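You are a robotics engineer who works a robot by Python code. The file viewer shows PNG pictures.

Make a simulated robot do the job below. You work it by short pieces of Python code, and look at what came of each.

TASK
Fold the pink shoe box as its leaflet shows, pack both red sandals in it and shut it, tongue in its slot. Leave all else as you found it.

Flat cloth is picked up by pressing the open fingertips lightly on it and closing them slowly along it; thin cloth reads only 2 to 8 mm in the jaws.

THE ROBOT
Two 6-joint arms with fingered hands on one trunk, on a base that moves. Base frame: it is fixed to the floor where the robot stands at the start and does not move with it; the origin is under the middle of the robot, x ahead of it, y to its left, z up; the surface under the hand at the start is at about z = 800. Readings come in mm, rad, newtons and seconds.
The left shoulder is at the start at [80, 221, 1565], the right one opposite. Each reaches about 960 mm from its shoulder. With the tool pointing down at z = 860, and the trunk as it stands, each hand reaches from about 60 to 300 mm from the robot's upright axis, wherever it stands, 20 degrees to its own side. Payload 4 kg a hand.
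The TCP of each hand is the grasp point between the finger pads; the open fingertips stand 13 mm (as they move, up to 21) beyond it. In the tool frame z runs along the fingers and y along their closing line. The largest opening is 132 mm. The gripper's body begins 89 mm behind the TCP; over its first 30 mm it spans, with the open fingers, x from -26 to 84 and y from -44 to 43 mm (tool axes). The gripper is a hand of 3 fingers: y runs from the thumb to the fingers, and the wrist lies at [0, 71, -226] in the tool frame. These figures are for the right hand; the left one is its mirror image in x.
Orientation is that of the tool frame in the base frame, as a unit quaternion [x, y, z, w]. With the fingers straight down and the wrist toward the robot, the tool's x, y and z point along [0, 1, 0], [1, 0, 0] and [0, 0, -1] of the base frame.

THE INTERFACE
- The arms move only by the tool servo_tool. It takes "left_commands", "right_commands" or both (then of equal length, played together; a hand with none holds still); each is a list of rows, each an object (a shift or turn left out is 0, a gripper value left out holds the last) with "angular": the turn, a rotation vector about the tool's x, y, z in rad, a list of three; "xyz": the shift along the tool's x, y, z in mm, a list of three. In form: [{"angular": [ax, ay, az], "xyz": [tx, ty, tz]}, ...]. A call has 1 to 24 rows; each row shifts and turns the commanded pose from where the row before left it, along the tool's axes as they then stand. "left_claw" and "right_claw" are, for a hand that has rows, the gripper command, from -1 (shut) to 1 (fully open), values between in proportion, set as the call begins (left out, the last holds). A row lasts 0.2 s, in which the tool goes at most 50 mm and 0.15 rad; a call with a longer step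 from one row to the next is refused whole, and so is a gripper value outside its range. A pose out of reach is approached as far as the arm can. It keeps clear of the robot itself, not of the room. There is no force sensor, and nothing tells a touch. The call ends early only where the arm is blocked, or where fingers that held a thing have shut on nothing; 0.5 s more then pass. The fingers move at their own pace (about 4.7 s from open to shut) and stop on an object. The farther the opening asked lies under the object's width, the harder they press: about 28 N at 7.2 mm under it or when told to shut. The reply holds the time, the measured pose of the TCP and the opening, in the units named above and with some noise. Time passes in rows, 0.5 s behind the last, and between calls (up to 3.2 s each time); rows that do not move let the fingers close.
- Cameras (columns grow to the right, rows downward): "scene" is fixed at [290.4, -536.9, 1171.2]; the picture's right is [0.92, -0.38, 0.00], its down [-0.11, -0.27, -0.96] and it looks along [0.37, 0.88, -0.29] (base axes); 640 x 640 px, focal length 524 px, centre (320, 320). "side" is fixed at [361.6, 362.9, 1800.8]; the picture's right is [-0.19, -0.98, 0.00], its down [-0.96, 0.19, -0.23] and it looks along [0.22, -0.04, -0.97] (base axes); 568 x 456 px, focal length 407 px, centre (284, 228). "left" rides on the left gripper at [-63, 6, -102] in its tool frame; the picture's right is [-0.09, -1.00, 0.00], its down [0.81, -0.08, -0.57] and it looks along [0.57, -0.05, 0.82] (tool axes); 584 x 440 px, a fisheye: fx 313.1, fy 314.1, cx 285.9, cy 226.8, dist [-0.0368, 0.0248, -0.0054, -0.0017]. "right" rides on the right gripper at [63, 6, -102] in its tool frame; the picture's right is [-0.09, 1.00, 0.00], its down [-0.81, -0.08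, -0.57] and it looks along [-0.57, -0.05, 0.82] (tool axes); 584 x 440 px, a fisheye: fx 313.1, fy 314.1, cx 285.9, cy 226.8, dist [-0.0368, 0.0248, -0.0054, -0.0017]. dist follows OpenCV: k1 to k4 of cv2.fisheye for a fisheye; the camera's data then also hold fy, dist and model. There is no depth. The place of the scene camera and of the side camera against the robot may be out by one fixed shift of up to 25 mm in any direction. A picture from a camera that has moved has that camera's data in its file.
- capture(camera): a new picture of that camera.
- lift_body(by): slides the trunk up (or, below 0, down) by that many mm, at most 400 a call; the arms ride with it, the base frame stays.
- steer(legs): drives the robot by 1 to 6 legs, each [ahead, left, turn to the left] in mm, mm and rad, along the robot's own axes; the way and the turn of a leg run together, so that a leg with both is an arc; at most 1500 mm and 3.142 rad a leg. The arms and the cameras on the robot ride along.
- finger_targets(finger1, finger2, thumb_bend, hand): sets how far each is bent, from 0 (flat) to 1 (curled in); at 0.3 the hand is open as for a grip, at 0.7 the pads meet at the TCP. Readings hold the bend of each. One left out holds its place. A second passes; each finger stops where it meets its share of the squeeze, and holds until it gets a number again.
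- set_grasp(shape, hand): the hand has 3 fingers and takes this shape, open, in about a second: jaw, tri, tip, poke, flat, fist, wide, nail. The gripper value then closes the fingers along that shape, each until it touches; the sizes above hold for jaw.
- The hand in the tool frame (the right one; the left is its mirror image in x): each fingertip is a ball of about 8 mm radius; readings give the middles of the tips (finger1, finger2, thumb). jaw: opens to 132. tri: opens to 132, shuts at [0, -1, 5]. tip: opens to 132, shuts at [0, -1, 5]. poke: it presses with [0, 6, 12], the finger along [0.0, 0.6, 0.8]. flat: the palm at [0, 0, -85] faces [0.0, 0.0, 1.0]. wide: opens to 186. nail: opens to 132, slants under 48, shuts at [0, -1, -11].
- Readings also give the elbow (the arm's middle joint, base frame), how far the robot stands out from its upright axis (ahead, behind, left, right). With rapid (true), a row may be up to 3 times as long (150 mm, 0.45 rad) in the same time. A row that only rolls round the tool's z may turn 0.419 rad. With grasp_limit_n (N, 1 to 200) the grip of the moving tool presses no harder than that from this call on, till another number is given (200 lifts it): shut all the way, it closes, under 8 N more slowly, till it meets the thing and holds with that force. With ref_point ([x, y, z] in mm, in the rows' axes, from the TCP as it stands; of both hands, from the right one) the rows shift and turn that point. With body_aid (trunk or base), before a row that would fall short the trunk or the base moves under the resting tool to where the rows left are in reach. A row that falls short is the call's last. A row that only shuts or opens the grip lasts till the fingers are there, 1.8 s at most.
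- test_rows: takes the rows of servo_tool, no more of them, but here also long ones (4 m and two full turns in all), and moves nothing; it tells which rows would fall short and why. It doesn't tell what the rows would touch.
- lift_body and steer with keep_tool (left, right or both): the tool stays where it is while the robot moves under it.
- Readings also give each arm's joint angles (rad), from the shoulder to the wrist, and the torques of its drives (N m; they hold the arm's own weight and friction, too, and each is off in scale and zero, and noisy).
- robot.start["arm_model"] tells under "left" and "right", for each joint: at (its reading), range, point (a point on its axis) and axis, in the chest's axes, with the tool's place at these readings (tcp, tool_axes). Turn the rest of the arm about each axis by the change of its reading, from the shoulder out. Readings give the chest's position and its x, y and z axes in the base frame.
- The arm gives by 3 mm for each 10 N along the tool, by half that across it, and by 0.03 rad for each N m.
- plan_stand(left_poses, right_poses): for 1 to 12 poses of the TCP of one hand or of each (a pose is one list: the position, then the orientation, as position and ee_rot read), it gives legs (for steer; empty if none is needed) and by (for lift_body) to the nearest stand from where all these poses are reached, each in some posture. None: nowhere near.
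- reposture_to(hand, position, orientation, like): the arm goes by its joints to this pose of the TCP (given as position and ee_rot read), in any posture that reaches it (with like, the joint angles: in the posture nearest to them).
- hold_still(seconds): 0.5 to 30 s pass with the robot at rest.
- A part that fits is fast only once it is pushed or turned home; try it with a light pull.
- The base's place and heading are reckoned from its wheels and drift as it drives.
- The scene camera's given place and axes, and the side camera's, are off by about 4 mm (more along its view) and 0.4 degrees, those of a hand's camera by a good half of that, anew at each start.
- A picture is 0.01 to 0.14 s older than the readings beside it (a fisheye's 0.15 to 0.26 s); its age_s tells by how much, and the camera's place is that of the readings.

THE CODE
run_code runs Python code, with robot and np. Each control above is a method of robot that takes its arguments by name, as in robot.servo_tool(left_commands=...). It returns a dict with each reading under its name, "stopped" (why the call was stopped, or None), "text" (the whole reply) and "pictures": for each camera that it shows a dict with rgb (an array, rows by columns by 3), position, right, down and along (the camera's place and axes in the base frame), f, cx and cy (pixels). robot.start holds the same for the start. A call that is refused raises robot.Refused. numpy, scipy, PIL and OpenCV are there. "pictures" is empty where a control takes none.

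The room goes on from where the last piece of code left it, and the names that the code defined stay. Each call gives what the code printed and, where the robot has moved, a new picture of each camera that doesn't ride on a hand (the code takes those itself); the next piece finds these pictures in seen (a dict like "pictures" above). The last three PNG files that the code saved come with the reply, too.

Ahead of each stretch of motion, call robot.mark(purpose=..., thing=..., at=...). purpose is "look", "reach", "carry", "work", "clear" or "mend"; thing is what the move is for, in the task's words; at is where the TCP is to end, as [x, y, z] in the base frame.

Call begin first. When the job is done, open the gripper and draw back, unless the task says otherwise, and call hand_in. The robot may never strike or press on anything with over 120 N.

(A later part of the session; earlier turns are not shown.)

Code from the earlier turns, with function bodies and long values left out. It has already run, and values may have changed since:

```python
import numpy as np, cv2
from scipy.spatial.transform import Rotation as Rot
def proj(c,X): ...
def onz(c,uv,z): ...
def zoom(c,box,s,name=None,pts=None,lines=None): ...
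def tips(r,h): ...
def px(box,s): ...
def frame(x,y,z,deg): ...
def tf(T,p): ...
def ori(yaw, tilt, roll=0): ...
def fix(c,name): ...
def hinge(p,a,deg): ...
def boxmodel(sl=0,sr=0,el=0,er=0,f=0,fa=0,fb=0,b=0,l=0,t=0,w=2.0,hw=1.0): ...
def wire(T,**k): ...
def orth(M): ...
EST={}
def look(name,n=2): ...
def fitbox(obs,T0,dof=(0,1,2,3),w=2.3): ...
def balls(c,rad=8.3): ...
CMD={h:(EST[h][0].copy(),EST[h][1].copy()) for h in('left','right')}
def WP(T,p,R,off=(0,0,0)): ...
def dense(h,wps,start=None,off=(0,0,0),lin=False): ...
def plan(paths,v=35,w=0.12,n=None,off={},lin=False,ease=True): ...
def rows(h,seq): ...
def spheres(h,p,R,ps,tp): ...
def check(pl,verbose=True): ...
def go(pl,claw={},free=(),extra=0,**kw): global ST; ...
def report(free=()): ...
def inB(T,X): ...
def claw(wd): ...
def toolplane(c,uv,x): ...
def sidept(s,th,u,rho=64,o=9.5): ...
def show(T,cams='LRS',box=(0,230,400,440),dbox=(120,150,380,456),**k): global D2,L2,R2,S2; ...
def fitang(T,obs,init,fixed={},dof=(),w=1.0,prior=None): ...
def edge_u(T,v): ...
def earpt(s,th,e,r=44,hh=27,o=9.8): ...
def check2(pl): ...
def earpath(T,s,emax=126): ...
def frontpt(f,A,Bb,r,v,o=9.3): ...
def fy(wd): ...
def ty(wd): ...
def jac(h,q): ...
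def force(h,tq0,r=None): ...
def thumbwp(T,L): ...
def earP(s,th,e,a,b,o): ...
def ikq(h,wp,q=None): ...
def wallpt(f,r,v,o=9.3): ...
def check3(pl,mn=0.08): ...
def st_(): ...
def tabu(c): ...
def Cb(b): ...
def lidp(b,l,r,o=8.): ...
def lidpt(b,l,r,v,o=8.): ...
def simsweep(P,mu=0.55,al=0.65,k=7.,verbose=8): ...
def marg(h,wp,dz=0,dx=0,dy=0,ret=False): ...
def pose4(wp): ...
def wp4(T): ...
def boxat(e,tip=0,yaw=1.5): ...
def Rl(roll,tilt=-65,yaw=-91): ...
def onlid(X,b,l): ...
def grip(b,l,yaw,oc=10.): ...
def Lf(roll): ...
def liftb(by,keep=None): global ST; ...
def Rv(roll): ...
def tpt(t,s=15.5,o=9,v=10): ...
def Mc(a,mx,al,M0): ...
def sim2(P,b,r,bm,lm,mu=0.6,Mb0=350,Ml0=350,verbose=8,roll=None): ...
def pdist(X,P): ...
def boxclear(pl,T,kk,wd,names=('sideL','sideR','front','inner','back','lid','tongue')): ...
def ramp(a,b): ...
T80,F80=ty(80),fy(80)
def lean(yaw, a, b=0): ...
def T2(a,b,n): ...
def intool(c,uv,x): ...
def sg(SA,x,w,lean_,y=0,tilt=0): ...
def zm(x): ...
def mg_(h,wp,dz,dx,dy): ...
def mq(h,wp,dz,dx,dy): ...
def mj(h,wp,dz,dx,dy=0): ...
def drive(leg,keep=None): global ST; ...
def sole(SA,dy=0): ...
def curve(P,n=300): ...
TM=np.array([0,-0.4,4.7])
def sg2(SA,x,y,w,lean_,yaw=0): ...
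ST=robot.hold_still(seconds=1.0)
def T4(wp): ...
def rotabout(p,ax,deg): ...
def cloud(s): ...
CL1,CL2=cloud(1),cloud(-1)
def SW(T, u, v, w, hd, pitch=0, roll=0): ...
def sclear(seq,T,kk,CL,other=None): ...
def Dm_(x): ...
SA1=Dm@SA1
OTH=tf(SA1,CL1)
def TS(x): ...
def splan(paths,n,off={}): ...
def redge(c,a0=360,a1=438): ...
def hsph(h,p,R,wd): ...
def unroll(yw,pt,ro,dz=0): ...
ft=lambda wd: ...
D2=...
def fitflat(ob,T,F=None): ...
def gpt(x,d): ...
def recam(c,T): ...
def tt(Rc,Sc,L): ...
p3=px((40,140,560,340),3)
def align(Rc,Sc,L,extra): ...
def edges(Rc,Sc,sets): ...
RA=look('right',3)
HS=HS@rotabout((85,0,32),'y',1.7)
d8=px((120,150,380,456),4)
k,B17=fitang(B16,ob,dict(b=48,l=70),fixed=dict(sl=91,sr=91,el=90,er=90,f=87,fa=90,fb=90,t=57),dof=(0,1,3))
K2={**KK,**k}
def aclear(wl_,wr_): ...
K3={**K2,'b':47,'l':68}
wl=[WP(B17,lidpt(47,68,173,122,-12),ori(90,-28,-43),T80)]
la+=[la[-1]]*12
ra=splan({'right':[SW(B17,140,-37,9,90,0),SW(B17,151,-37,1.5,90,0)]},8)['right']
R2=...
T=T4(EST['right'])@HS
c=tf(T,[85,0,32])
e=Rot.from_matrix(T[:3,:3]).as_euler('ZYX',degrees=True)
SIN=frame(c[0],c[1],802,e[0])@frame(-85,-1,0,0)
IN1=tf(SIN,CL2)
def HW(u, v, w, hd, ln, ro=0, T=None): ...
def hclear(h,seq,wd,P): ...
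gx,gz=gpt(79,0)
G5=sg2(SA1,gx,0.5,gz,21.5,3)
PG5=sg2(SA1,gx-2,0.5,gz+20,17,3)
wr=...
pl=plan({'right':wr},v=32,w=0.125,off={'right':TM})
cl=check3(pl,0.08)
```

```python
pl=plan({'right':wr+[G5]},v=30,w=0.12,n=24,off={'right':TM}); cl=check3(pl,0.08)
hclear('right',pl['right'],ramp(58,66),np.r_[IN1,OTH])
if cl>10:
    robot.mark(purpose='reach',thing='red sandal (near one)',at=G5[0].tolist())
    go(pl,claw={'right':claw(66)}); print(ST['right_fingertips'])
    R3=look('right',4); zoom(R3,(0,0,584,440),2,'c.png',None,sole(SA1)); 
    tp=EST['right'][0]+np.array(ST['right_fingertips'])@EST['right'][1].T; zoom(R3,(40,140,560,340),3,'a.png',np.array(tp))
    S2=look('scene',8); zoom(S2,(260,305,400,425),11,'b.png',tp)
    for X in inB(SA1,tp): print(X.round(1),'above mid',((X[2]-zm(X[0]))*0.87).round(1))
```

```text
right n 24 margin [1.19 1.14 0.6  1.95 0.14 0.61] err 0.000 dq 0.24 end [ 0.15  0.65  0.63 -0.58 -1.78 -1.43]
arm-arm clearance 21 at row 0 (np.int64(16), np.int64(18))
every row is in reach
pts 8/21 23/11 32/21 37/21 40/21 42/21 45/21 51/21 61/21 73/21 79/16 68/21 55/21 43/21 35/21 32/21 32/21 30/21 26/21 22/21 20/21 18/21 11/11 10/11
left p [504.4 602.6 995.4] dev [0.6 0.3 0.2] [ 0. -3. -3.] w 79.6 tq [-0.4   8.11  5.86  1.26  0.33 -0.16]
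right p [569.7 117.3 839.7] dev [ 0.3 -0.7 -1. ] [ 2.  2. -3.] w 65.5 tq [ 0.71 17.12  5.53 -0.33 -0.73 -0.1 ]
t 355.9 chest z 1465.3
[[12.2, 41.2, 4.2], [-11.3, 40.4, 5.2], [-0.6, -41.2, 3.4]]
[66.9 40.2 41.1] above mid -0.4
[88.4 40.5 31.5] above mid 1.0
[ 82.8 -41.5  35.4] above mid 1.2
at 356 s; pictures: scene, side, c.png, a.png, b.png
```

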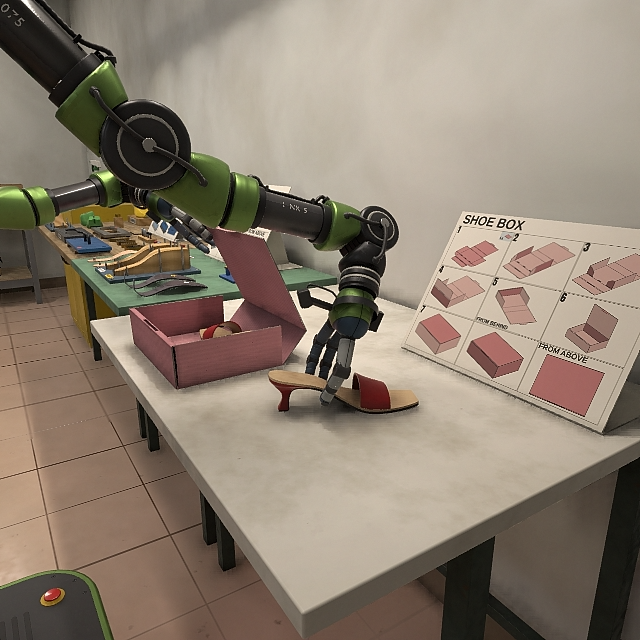

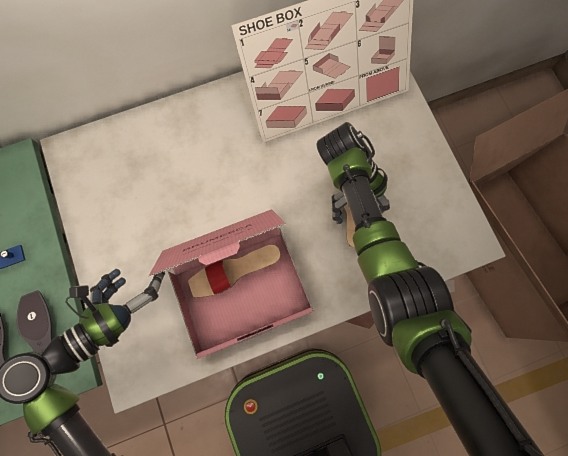

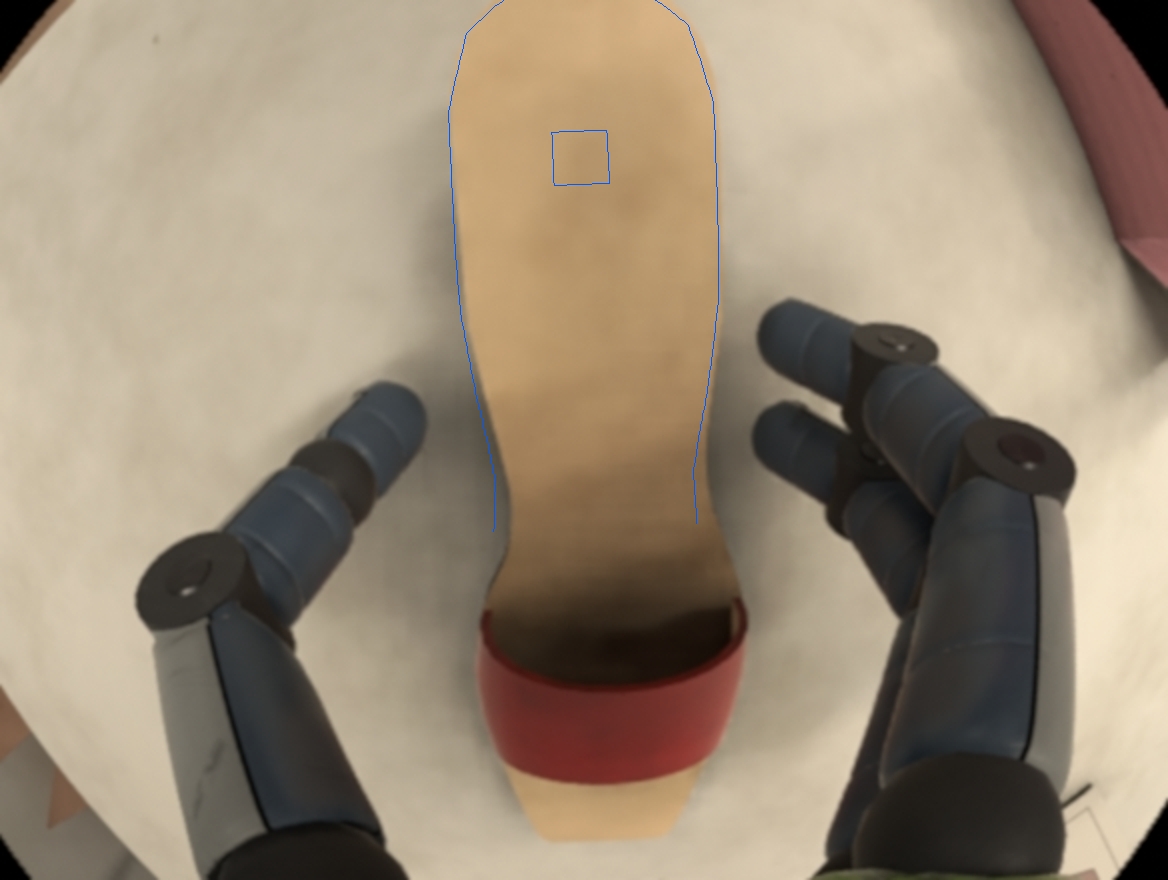

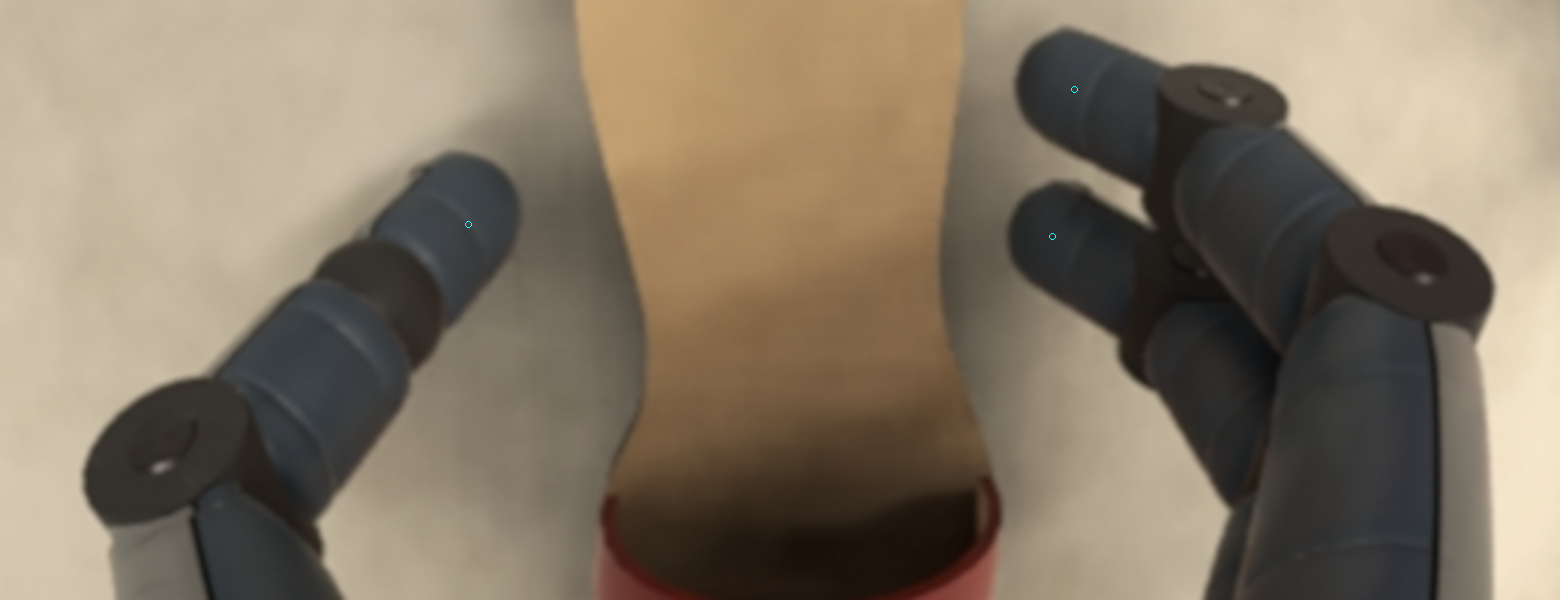

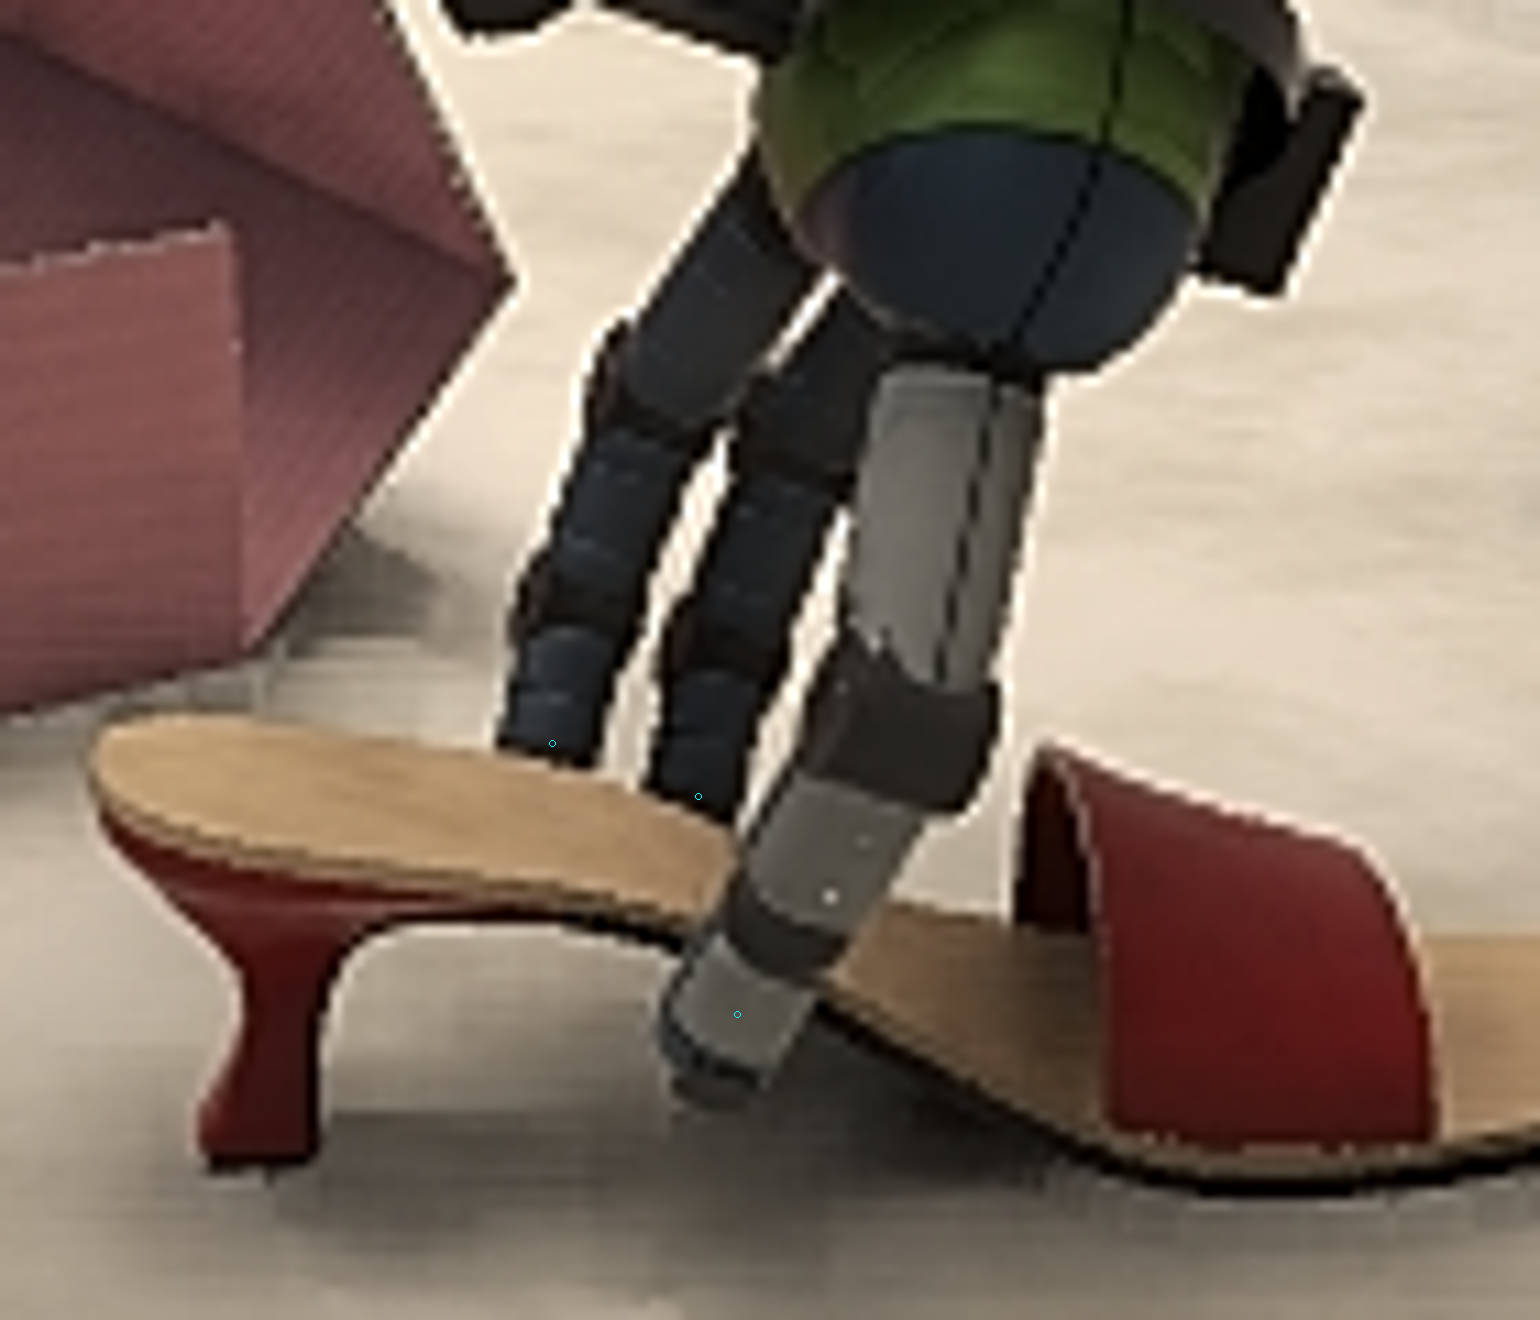

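```python
def widths(c,T,xs):
    a=c['rgb'].astype(float); f=cv2.GaussianBlur(((a[...,0]-a[...,2])/(a.sum(2)+1)).astype(np.float32),(0,0),0.7); g=cv2.GaussianBlur((a[...,0]-a[...,2]).astype(np.float32),(0,0),0.7); o=[]
    for x in xs:
        e=[]
        for s in(1,-1):
            ys=s*np.linspace(15,30,151); v=0
            for dx in(-1.5,0,1.5):
                uv=proj(c,tf(T,np.c_[np.full(151,x+dx),ys,np.full(151,zm(x+dx)+3.5)])).astype(np.float32); v=v+cv2.remap(g,uv[None,:,0],uv[None,:,1],cv2.INTER_LINEAR)[0]
            d=np.convolve(-np.diff(v),np.ones(9),'same'); i=d.argmax(); j=np.arange(max(i-10,0),min(i+11,150)); w=np.maximum(d[j]-0.4*d[i],0); e.append(((ys[j]+ys[j+1])/2*w).sum()/w.sum())
        o.append((e[0]-e[1],(e[0]+e[1])/2))
    return np.array(o)
xs=np.array([20,28,36,44,52,60,68,76,84,92,100,108])
TA=T4(RA['tool'])@HS; wa=widths(RA,TA,xs); wn=widths(R3,SA1,xs); print(wa.T.round(1)); print(wn.T.round(1)); print('nearer by',((wn[:,0]/wa[:,0]-1)*120).round(1))
TN=np.array([[12,29,4.8],[-12,29,4.8],[0,-28,3.5]])
for T,c in((TA,RA),(SA1,R3)): print([(round(X[0],1),round((X[2]-zm(X[0]))*0.85,1)) for X in inB(T,tf(T4(c['tool']),TN))])
p11=px((260,305,400,425),11)
kt=intool(R3,p3(163,443),10); kf=intool(R3,p3(1412,258),20.5); jf=intool(R3,p3(1221,94),19.5)
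Sa=align(R3,S2,[],[((0,*kt[1:]),p11(897,735)),((12,*kf[1:]),p11(657,385)),((12,*jf[1:]),p11(580,600)),((-12,*jf[1:]),p11(726,641)),((0,-41.8,3.8),p11(727,1022))])
ne2=[p11(*s) for s in curve([(92,770),(140,812),(220,843),(320,860),(420,870),(520,880),(600,890),(690,915),(830,975),(900,1012),(1000,1070)])]
fe2=[p11(*s) for s in curve([(140,718),(240,717),(340,733),(440,750),(520,760),(600,773),(660,793),(730,830),(900,905)])]
edges(R3,Sa,[(ne2,[p3(*u) for u in[(576,0),(587,90),(607,170),(630,250),(645,320),(641,400)]]),(fe2,[p3(*u) for u in[(964,0),(959,90),(948,170),(940,250),(945,330)]])])
```

```text
[[45.8 47.3 47.3 47.1 47.  46.9 46.5 45.3 44.3 44.2 44.9 47.1]
 [ 2.4  2.4  2.4  2.4  2.5  2.6  2.6  2.5  2.2  1.8  1.2  0.2]]
[[45.1 46.1 46.  45.9 45.8 45.8 44.7 43.4 42.6 42.9 44.2 47.5]
 [ 0.5  0.6  0.7  0.7  0.8  0.9  1.   1.2  1.7  2.3  3.2  4.1]]
nearer by [-1.8 -3.2 -3.2 -3.  -3.  -2.9 -4.6 -5.  -4.4 -3.5 -1.7  1. ]
[(np.float64(76.1), np.float64(0.2)), (np.float64(97.2), np.float64(2.3)), (np.float64(84.6), np.float64(2.0))]
[(np.float64(67.4), np.float64(-1.0)), (np.float64(89.7), np.float64(1.6)), (np.float64(81.6), np.float64(0.9))]
[1.11 0.24] [ 0.4 -1.3  0.1  0.1 -0.4  0.6 -0.   1.1 -0.2 -0.2]
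[[29.8, -20.1, 2.0], [18.9, -20.2, 0.1], [7.9, -19.5, -0.3], [-5.5, -18.8, 1.0], [-18.7, -18.9, 2.5], [-36.5, -22.5, 5.1]]
[[25.5, 25.8, 2.9], [14.5, 24.8, 0.8], [4.1, 23.4, -0.5], [-9.3, 22.9, 1.2], [-25.8, 24.8, 4.1]]
at 356 s; pictures: none, as the robot has not moved
```

```python
p,R=CMD['right']; g=(p+R@[0,1.9,2.0],R)
robot.mark(purpose='reach',thing='red sandal (near one)',at=g[0].tolist())
go({'right':[g]*7},claw={'right':claw(34)})
print(ST['right_fingertips'],ST['right_bend'])
R2=look('right',3); zoom(R2,(0,0,584,440),2,'c.png'); print(redge(R3),redge(R2))
HS=np.linalg.inv(T4(CMD['right']))@SA1; c4=inB(B17,tf(SA1,[85,0,0])); hd4=np.degrees(np.arctan2(*(np.linalg.inv(B17)@SA1)[1::-1,0])); print(c4,hd4)
print(widths(R2,SA1,xs).T.round(1),[(round(X[0],1),round((X[2]-zm(X[0]))*0.85,1)) for X in inB(SA1,tf(T4(R2['tool']),TN))])
if 38<ST['right_grip_width']<48 and abs(redge(R3)-redge(R2))<8:
    pl=splan({'right':[SW(B17,c4[0]-1,c4[1]-1,12,hd4+1,-1),SW(B17,c4[0]-7,c4[1]-4,27,hd4+6,-3)]},8); cl=check3(pl)
    if cl>30:
        robot.mark(purpose='carry',thing='red sandal (near one)',at=SW(B17,72,-33,3,90)[0].tolist())
        go(pl); print(ST['right_fingertips'])
RC=look('right',3); zoom(RC,(0,0,584,440),2,'a.png'); print(redge(RC))
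S2=look('scene',4); zoom(S2,(240,290,430,430),7,'b.png',tips(ST,'right'))
```

```text
left p [504.4 602.5 995.4] dev [0.6 0.2 0.2] [ 0. -3. -3.] w 79.6 tq [-0.64  7.38  5.96  1.25  0.31 -0.12]
right p [569.7 120.2 838. ] dev [ 0.6  0.1 -0.9] [ 2.  2. -3.] w 41.6 tq [-0.72 16.92  6.48 -0.41 -0.62 -0.22]
t 357.4 chest z 1465.3
[[12.4, 28.7, 4.6], [-11.4, 28.9, 4.9], [-0.1, -27.2, 3.5]] [0.58, 0.57, 0.57]
390.7723210123628 394.0764452862789
[ 169.11 -323.96    0.  ] -25.49458520628379
[[45.4 46.3 46.2 46.1 46.  46.2 45.  43.6 42.9 43.2 44.4 47.5]
 [ 2.7  2.7  2.7  2.7  2.8  3.   3.   3.1  3.6  4.1  4.8  5.5]] [(np.float64(66.3), np.float64(-2.4)), (np.float64(88.6), np.float64(-0.1)), (np.float64(80.6), np.float64(-0.8))]
right n 8 margin [1.72 1.53 0.61 2.21 0.16 1.42] err 0.000 dq 0.08 end [ 0.13  0.49  0.98 -0.65 -1.85 -1.58]
arm-arm clearance 336 at row 7 (np.int64(14), np.int64(20))
every row is in reach
left p [504.5 602.6 995.3] dev [0.7 0.3 0.1] [ 0. -3. -3.] w 79.6 tq [-0.67  7.53  5.97  1.26  0.29 -0.1 ]
right p [561.5 114.  865.3] dev [-0.6 -0.6 -0.3] [ 1.  3. -6.] w 41.6 tq [ 1.02 16.    6.58 -0.55 -0.77 -0.07]
t 359.4 chest z 1465.3
[[11.5, 28.5, 4.5], [-11.4, 28.9, 4.9], [-0.1, -27.2, 3.5]]
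387.1128141079859
at 359 s; pictures: scene, side, c.png, a.png, b.png
```

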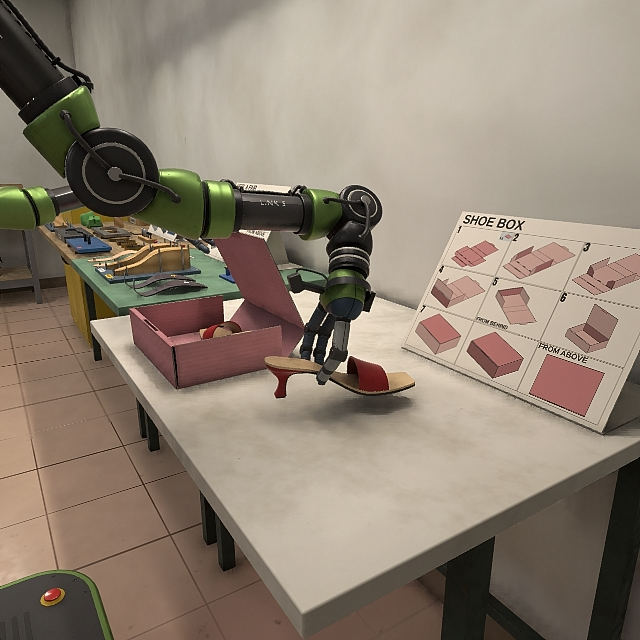

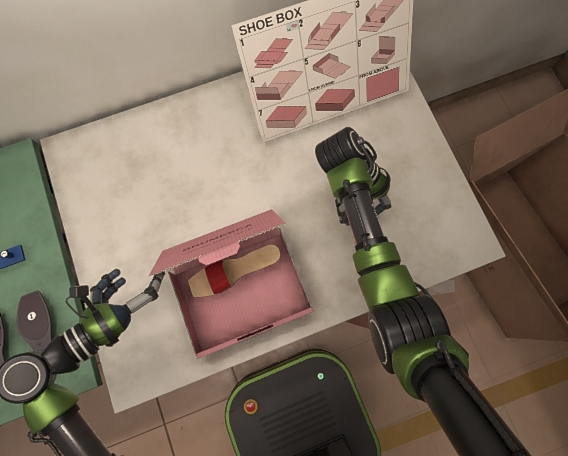

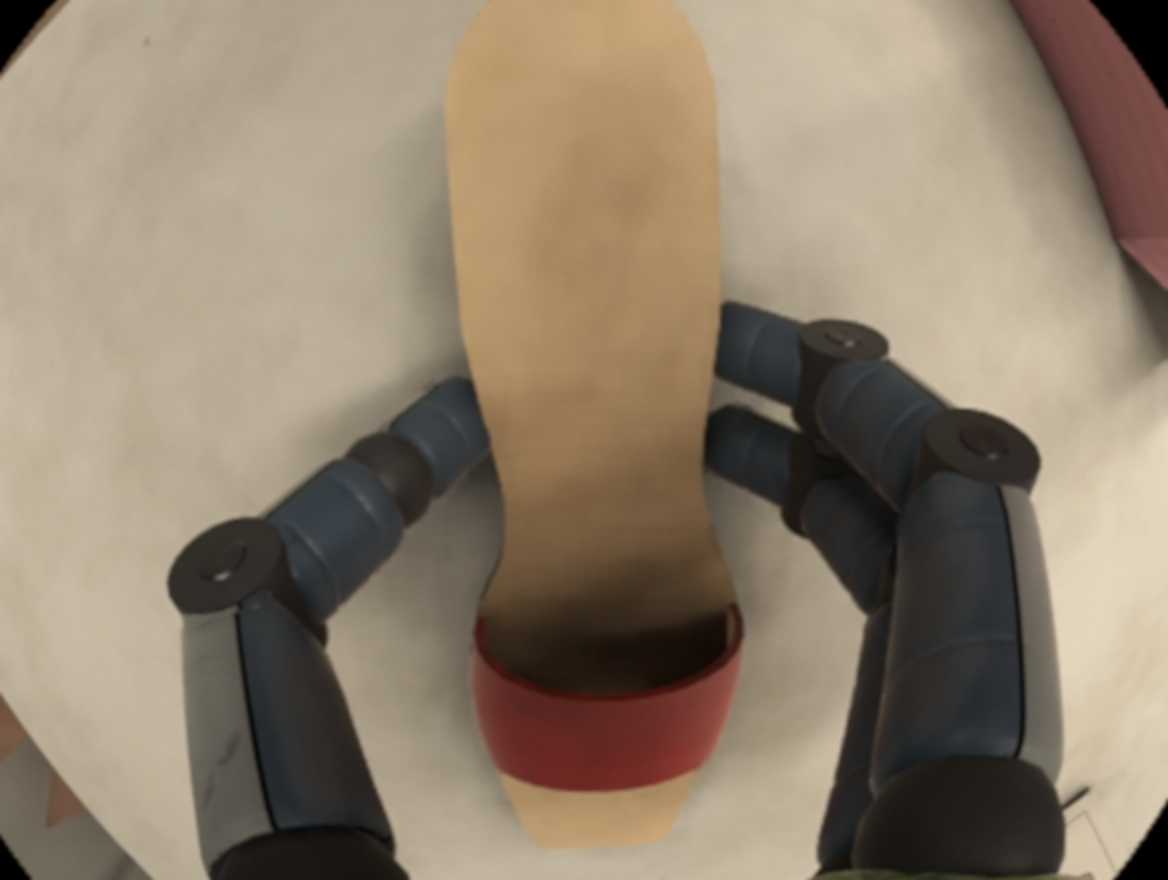

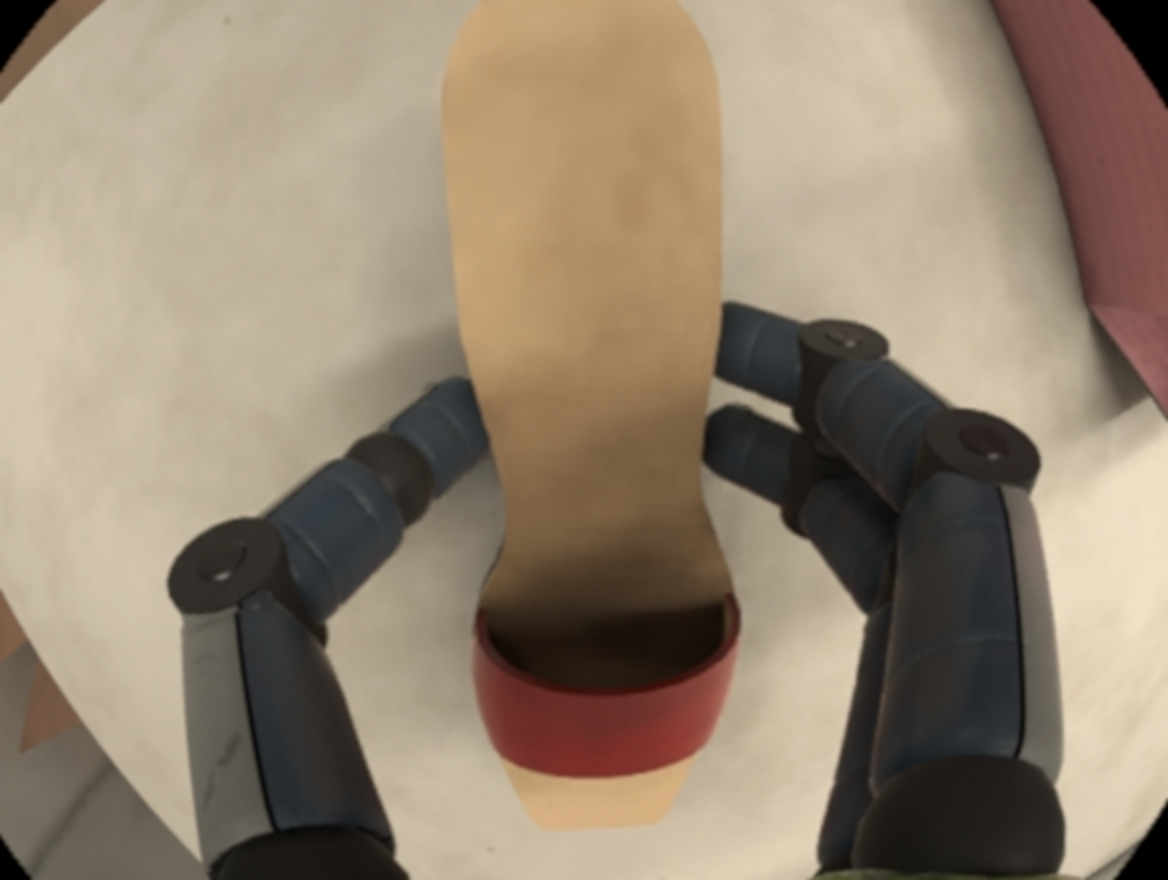

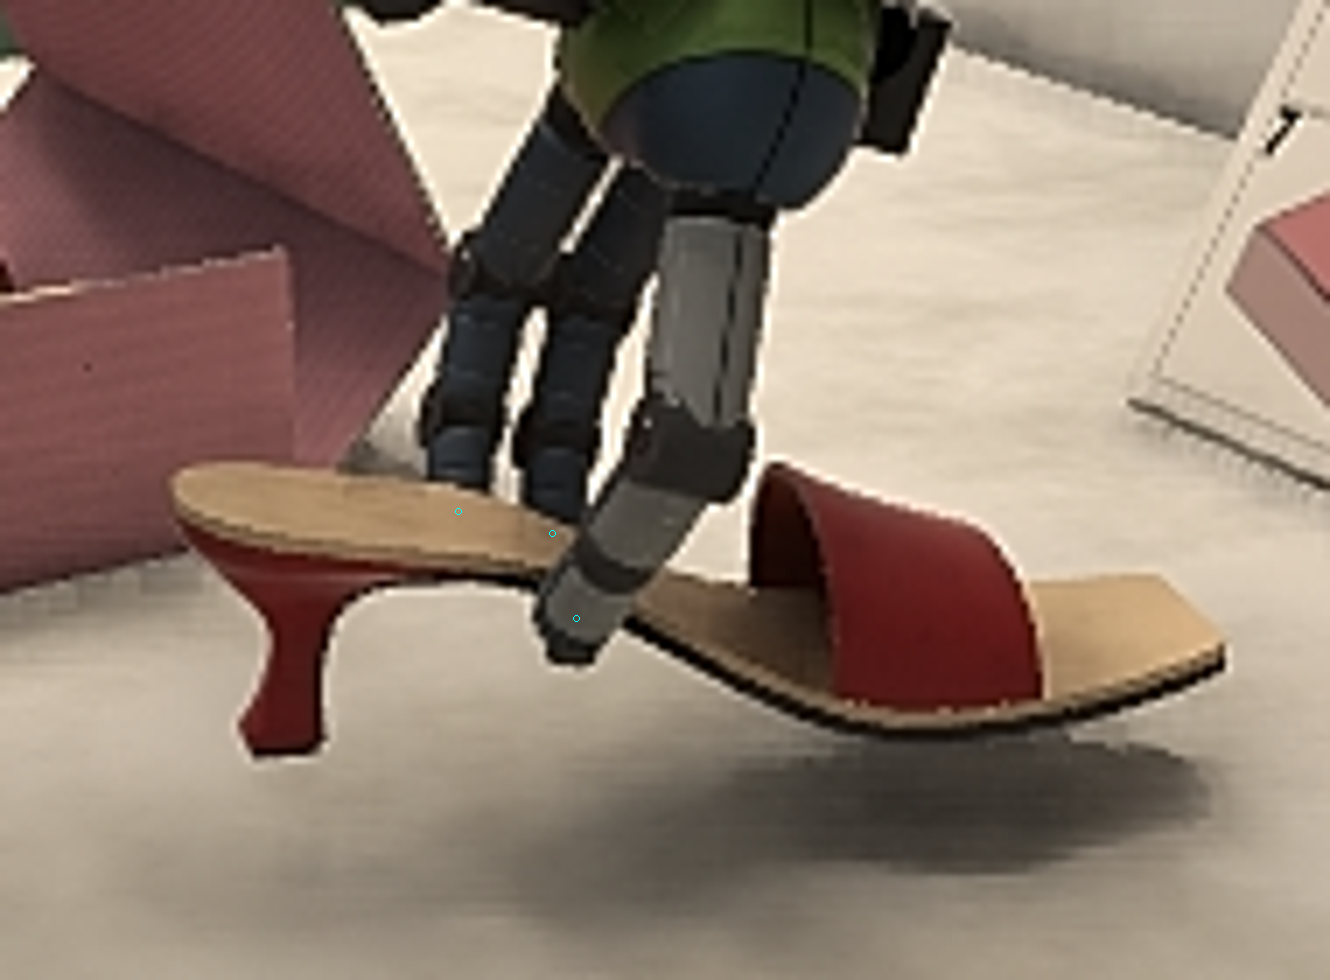

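```python
HS=HS@frame(0,2.5,0,0)@rotabout((80,0,35),'y',2.7)
ra=splan({'right':[SW(B17,135,-332,62,2,-3),SW(B17,95,-315,88,32,-2),SW(B17,64,-255,94,60,0)]},19)['right']
pl={'right':ra}; cl=check3(pl,0.1); sclear(ra,B17,K3,CL1,IN1); boxclear(pl,B17,K3,{'right':42})
if cl>30:
    robot.mark(purpose='carry',thing='red sandal (near one)',at=SW(B17,74,-33,3,90)[0].tolist())
    go(pl); print(ST['right_fingertips'])
    show(None,'RSD',box=(0,150,480,460)); print(redge(R2))
```

```text
right n 19 margin [1.73 1.04 0.6  2.12 0.16 0.32] err 0.000 dq 0.12 end [-0.14 -0.11  1.96 -0.61 -1.43 -2.68]
arm-arm clearance 264 at row 18 (np.int64(16), np.int64(18))
every row is in reach
sandal 146sR 148sR 151sR 156sR 162sR 160sR 152ld 139ld 124sR 104ld 86sR 65sR 45sR 30sR 22sR 20sR 19sR 18sR 18sR
right 113ld10 111ld10 109ld10 106ld10 102ld10 97ld10 92ld10 89ld10 88ld10 91ld10 96ld10 101ld10 98ld7 90ld7 86ld7 82ld6 80ld6 79ld6 79ld6
left p [504.4 602.8 995.4] dev [0.6 0.5 0.2] [ 0. -3. -3.] w 79.6 tq [-0.32  7.64  5.9   1.24  0.26 -0.08]
right p [455.4 164.1 934.2] dev [-0.7  2.4  1.3] [ 4. -1. -5.] w 41.5 tq [-0.49  7.51  6.49 -0.71  0.07 -0.13]
t 363.6 chest z 1463.9
[[11.5, 28.5, 4.5], [-12.5, 28.2, 4.5], [-0.6, -27.7, 2.6]]
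386.1990501221058
at 364 s; pictures: scene, side, a.png, b.png, c.png
```

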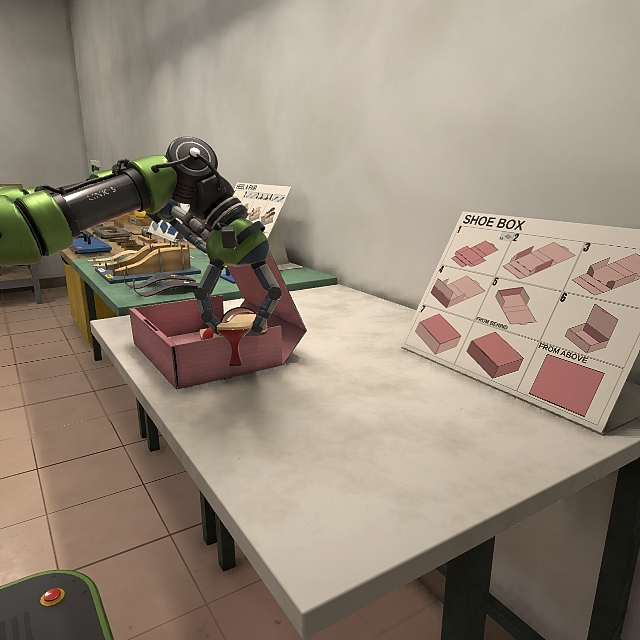

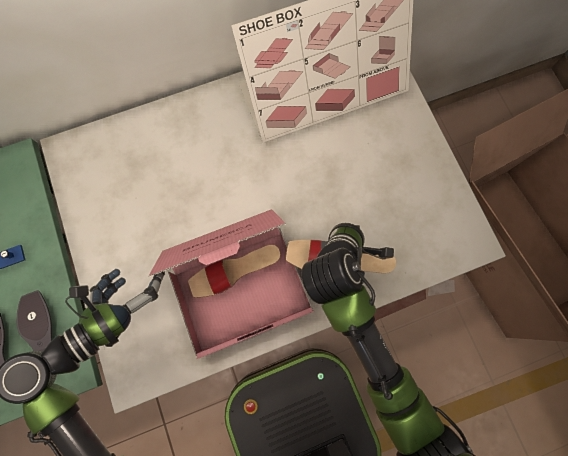

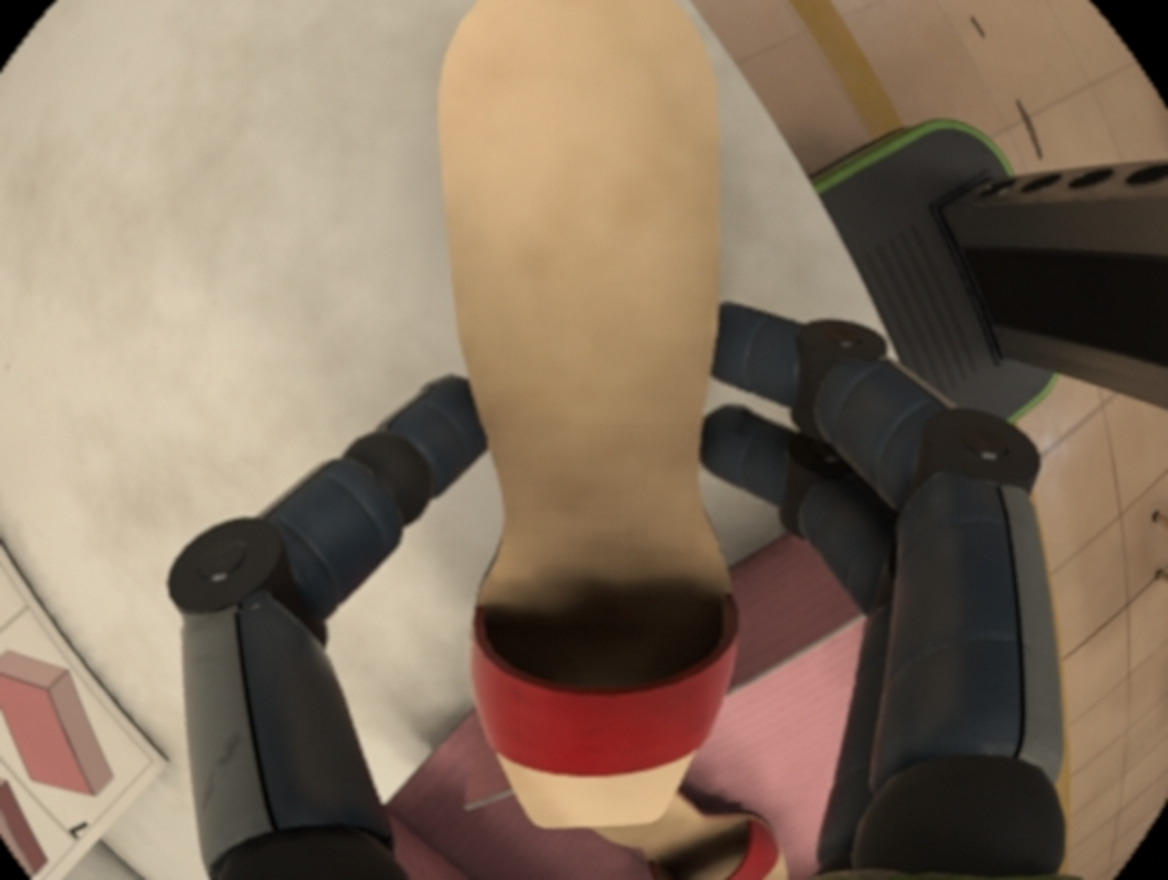

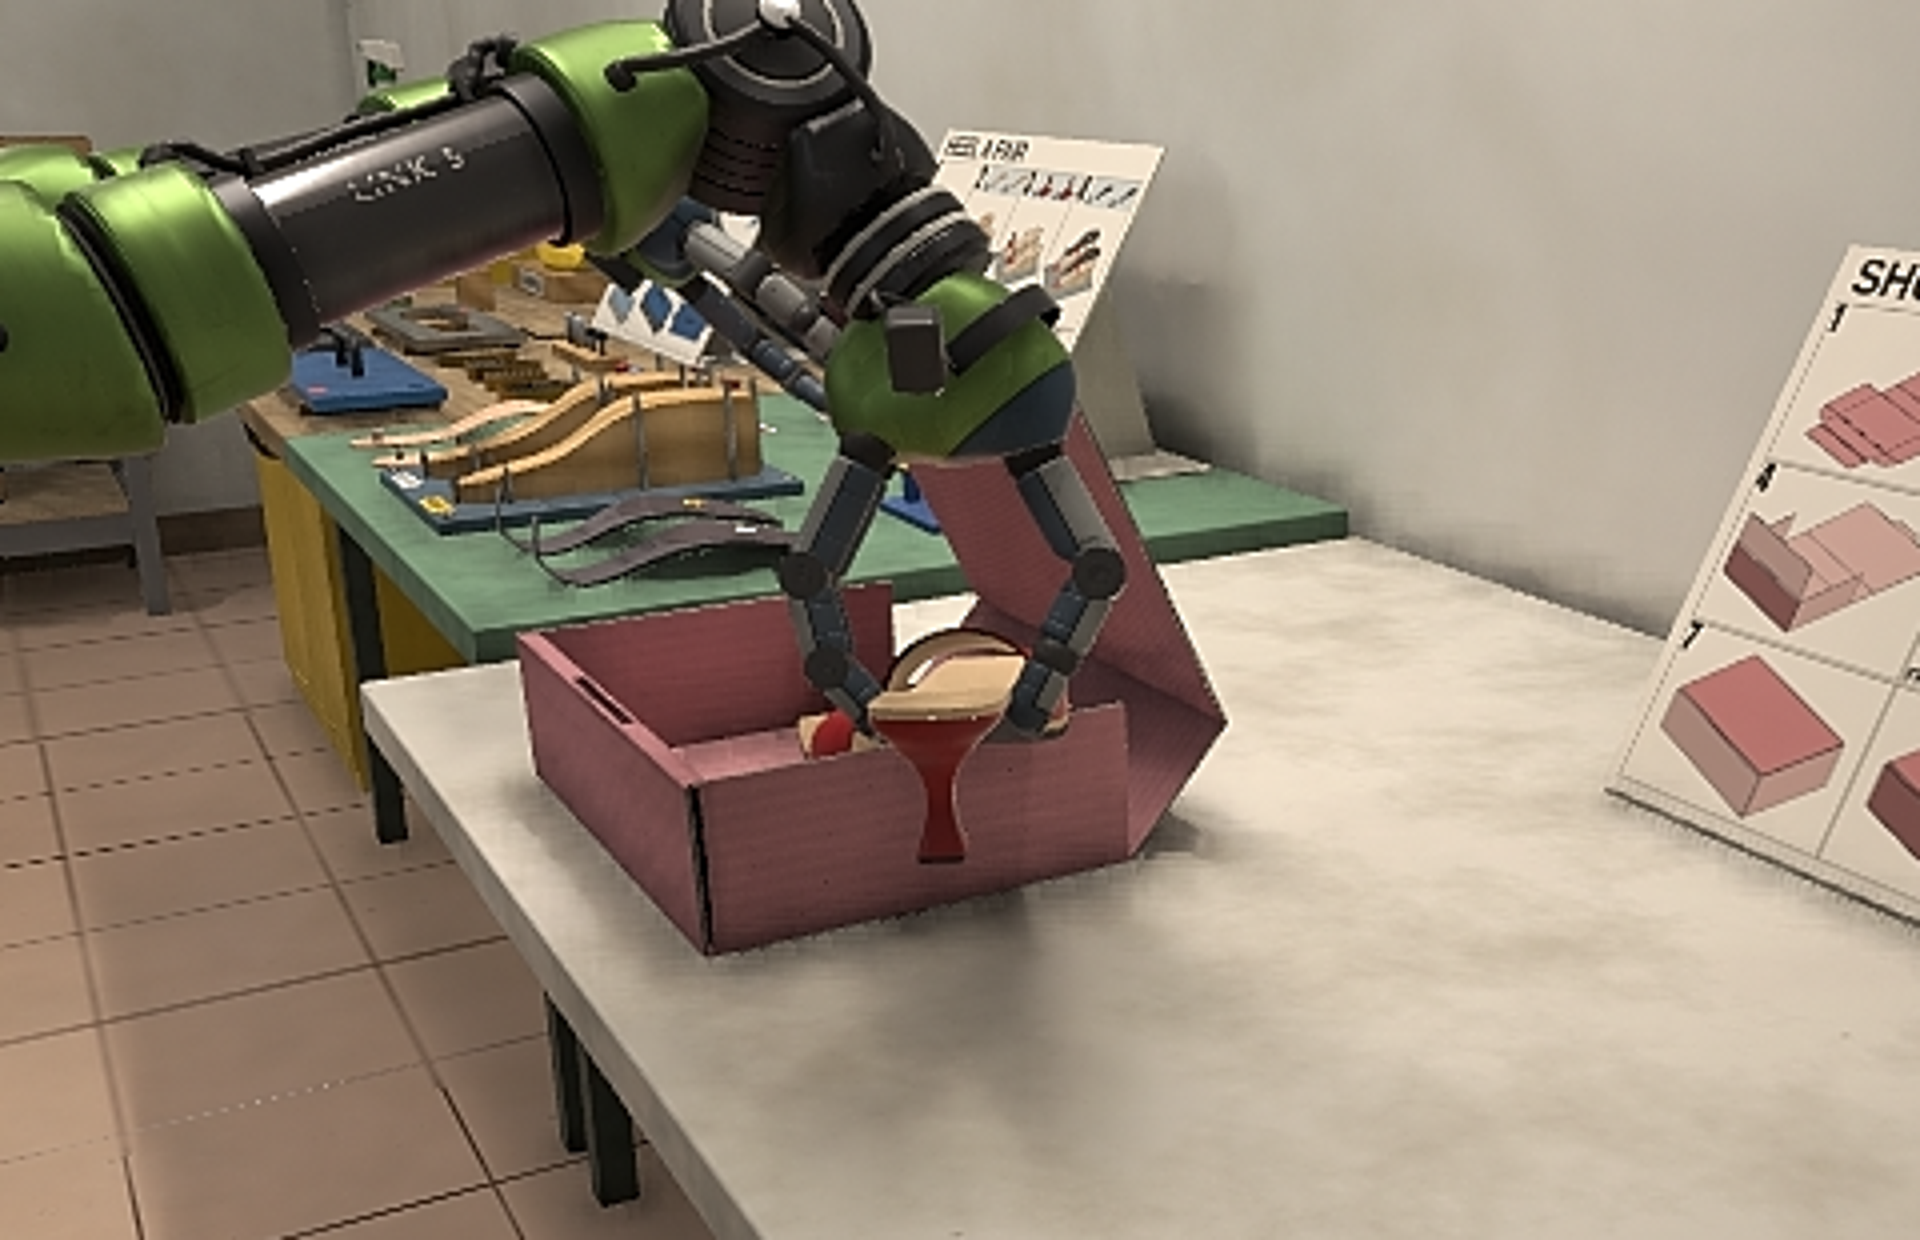

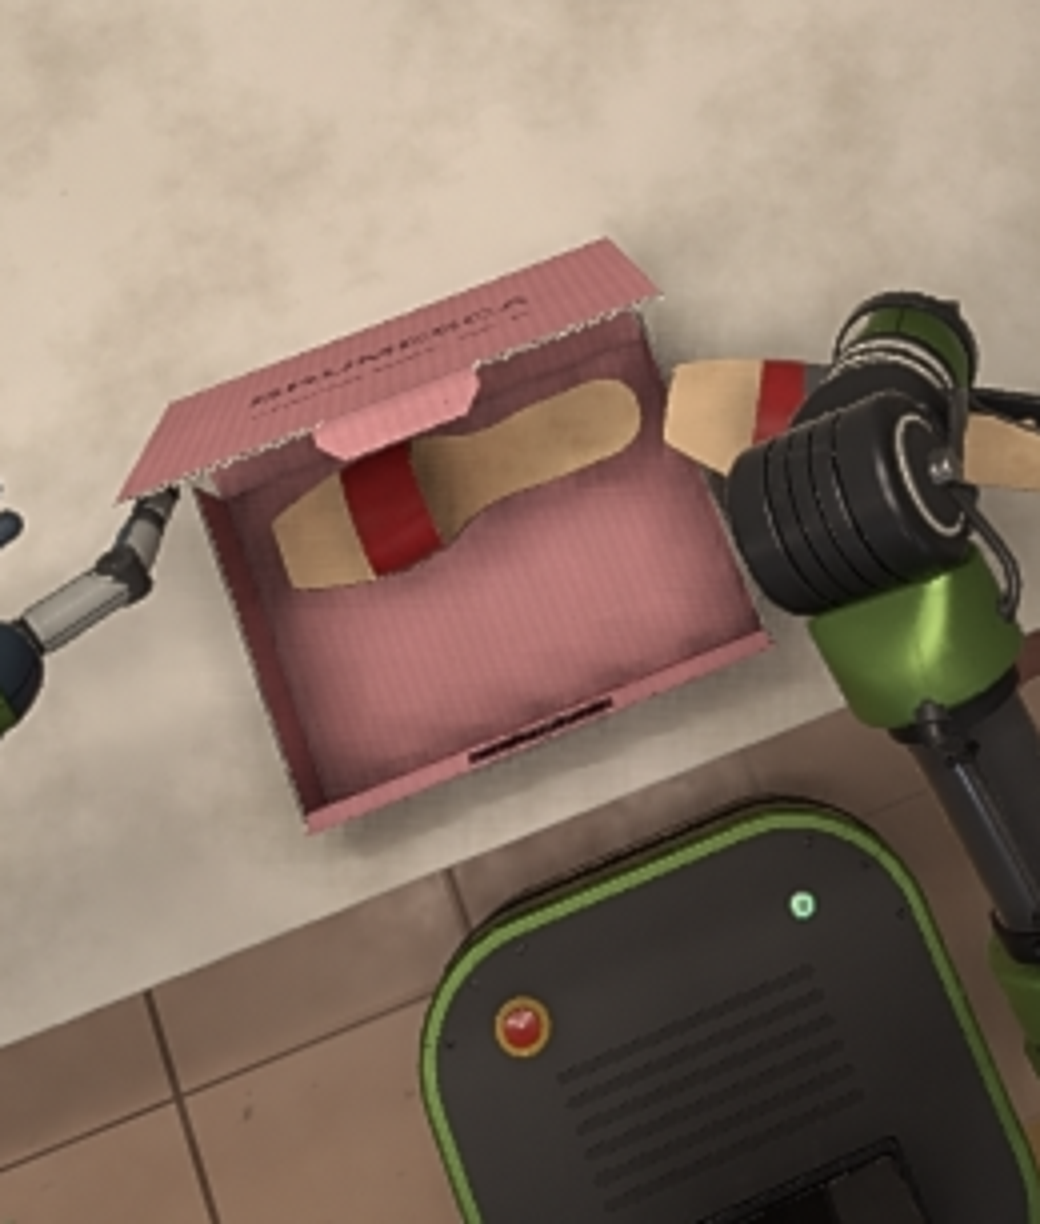

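```python
print([inB(B17,onz(D2,d8(*uv),z)).round(1) for uv,z in(((442,545),812),((378,575),812),((490,505),828),((560,477),849),((620,452),856))])
HS=HS@rotabout((80,0,35),'y',0.4)
ra=splan({'right':[SW(B17,64,-140,93,76,0),SW(B17,76,-37,90,89,0),SW(B17,79,-31,62,90,0),SW(B17,79,-32,3,90,0)]},24)['right']
pl={'right':ra}; cl=check3(pl,0.2); sclear(ra,B17,K3,CL1,IN1); boxclear(pl,B17,K3,{'right':42}); hclear('right',ra,42,IN1); boxclear({'right':ra[-1:]},B17,K3,{'right':52}); hclear('right',ra[-1:],52,IN1)
if cl>20:
    robot.mark(purpose='carry',thing='red sandal (near one)',at=ra[-1][0].tolist())
    go(pl); print(ST['right_fingertips'])
    show(None,'RSD',box=(0,150,480,460)); print(redge(R2))
```

```text
[array([122.1,  21.2,  12. ]), array([119.3,  62.9,  12. ]), array([131.9, -14.7,  28. ]), array([129.3, -59.5,  49. ]), array([129.2, -97.2,  56. ])]
right n 24 margin [1.21 1.04 0.6  2.21 0.56 0.31] err 0.000 dq 0.05 end [-0.66  0.03  1.55 -0.65 -1.2  -2.52]
arm-arm clearance 95 at row 23 (np.int64(16), np.int64(18))
every row is in reach
sandal 17sR 17sR 17sR 16sR 16sR 16sR 16sR 16sR 18sR 25sR 38sR 28sR 14sR 14sR 26sR 26sL 25sL 17oh 12oh 10oh 8be 3be 1be 1be
right 78ld6 77ld6 75ld6 72ld6 68ld6 65ld6 63ld0 55sR16 44sR16 39sR16 41sR16 46sR21 32te0 26te0 26te0 28te0 32ir17 24ir17 21ir17 18ir18 16ir19 14ir19 13ir19 13ir19
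pts 161/16 160/16 158/16 154/16 149/16 142/21 129/21 116/21 102/21 88/21 77/21 70/21 70/21 72/21 73/21 60/21 44/21 31/21 22/21 17/21 13/22 9/22 8/22 7/22
right 12ir19
pts 7/22
left p [501.3 603.4 995.3] dev [-2.5  1.1  0.1] [ 0. -3. -3.] w 79.6 tq [-0.38  7.65  5.51  1.21  0.29 -0.06]
right p [435.5 384.1 844.2] dev [-1.2  0.4  2.3] [-2. -1. -5.] w 41.5 tq [-0.43  8.94  7.12 -0.68  0.21 -0.1 ]
t 368.9 chest z 1462.9
[[11.5, 28.5, 4.5], [-12.5, 28.2, 4.5], [-0.6, -27.7, 2.6]]
386.10468345875586
at 369 s; pictures: scene, side, a.png, b.png, c.png
```

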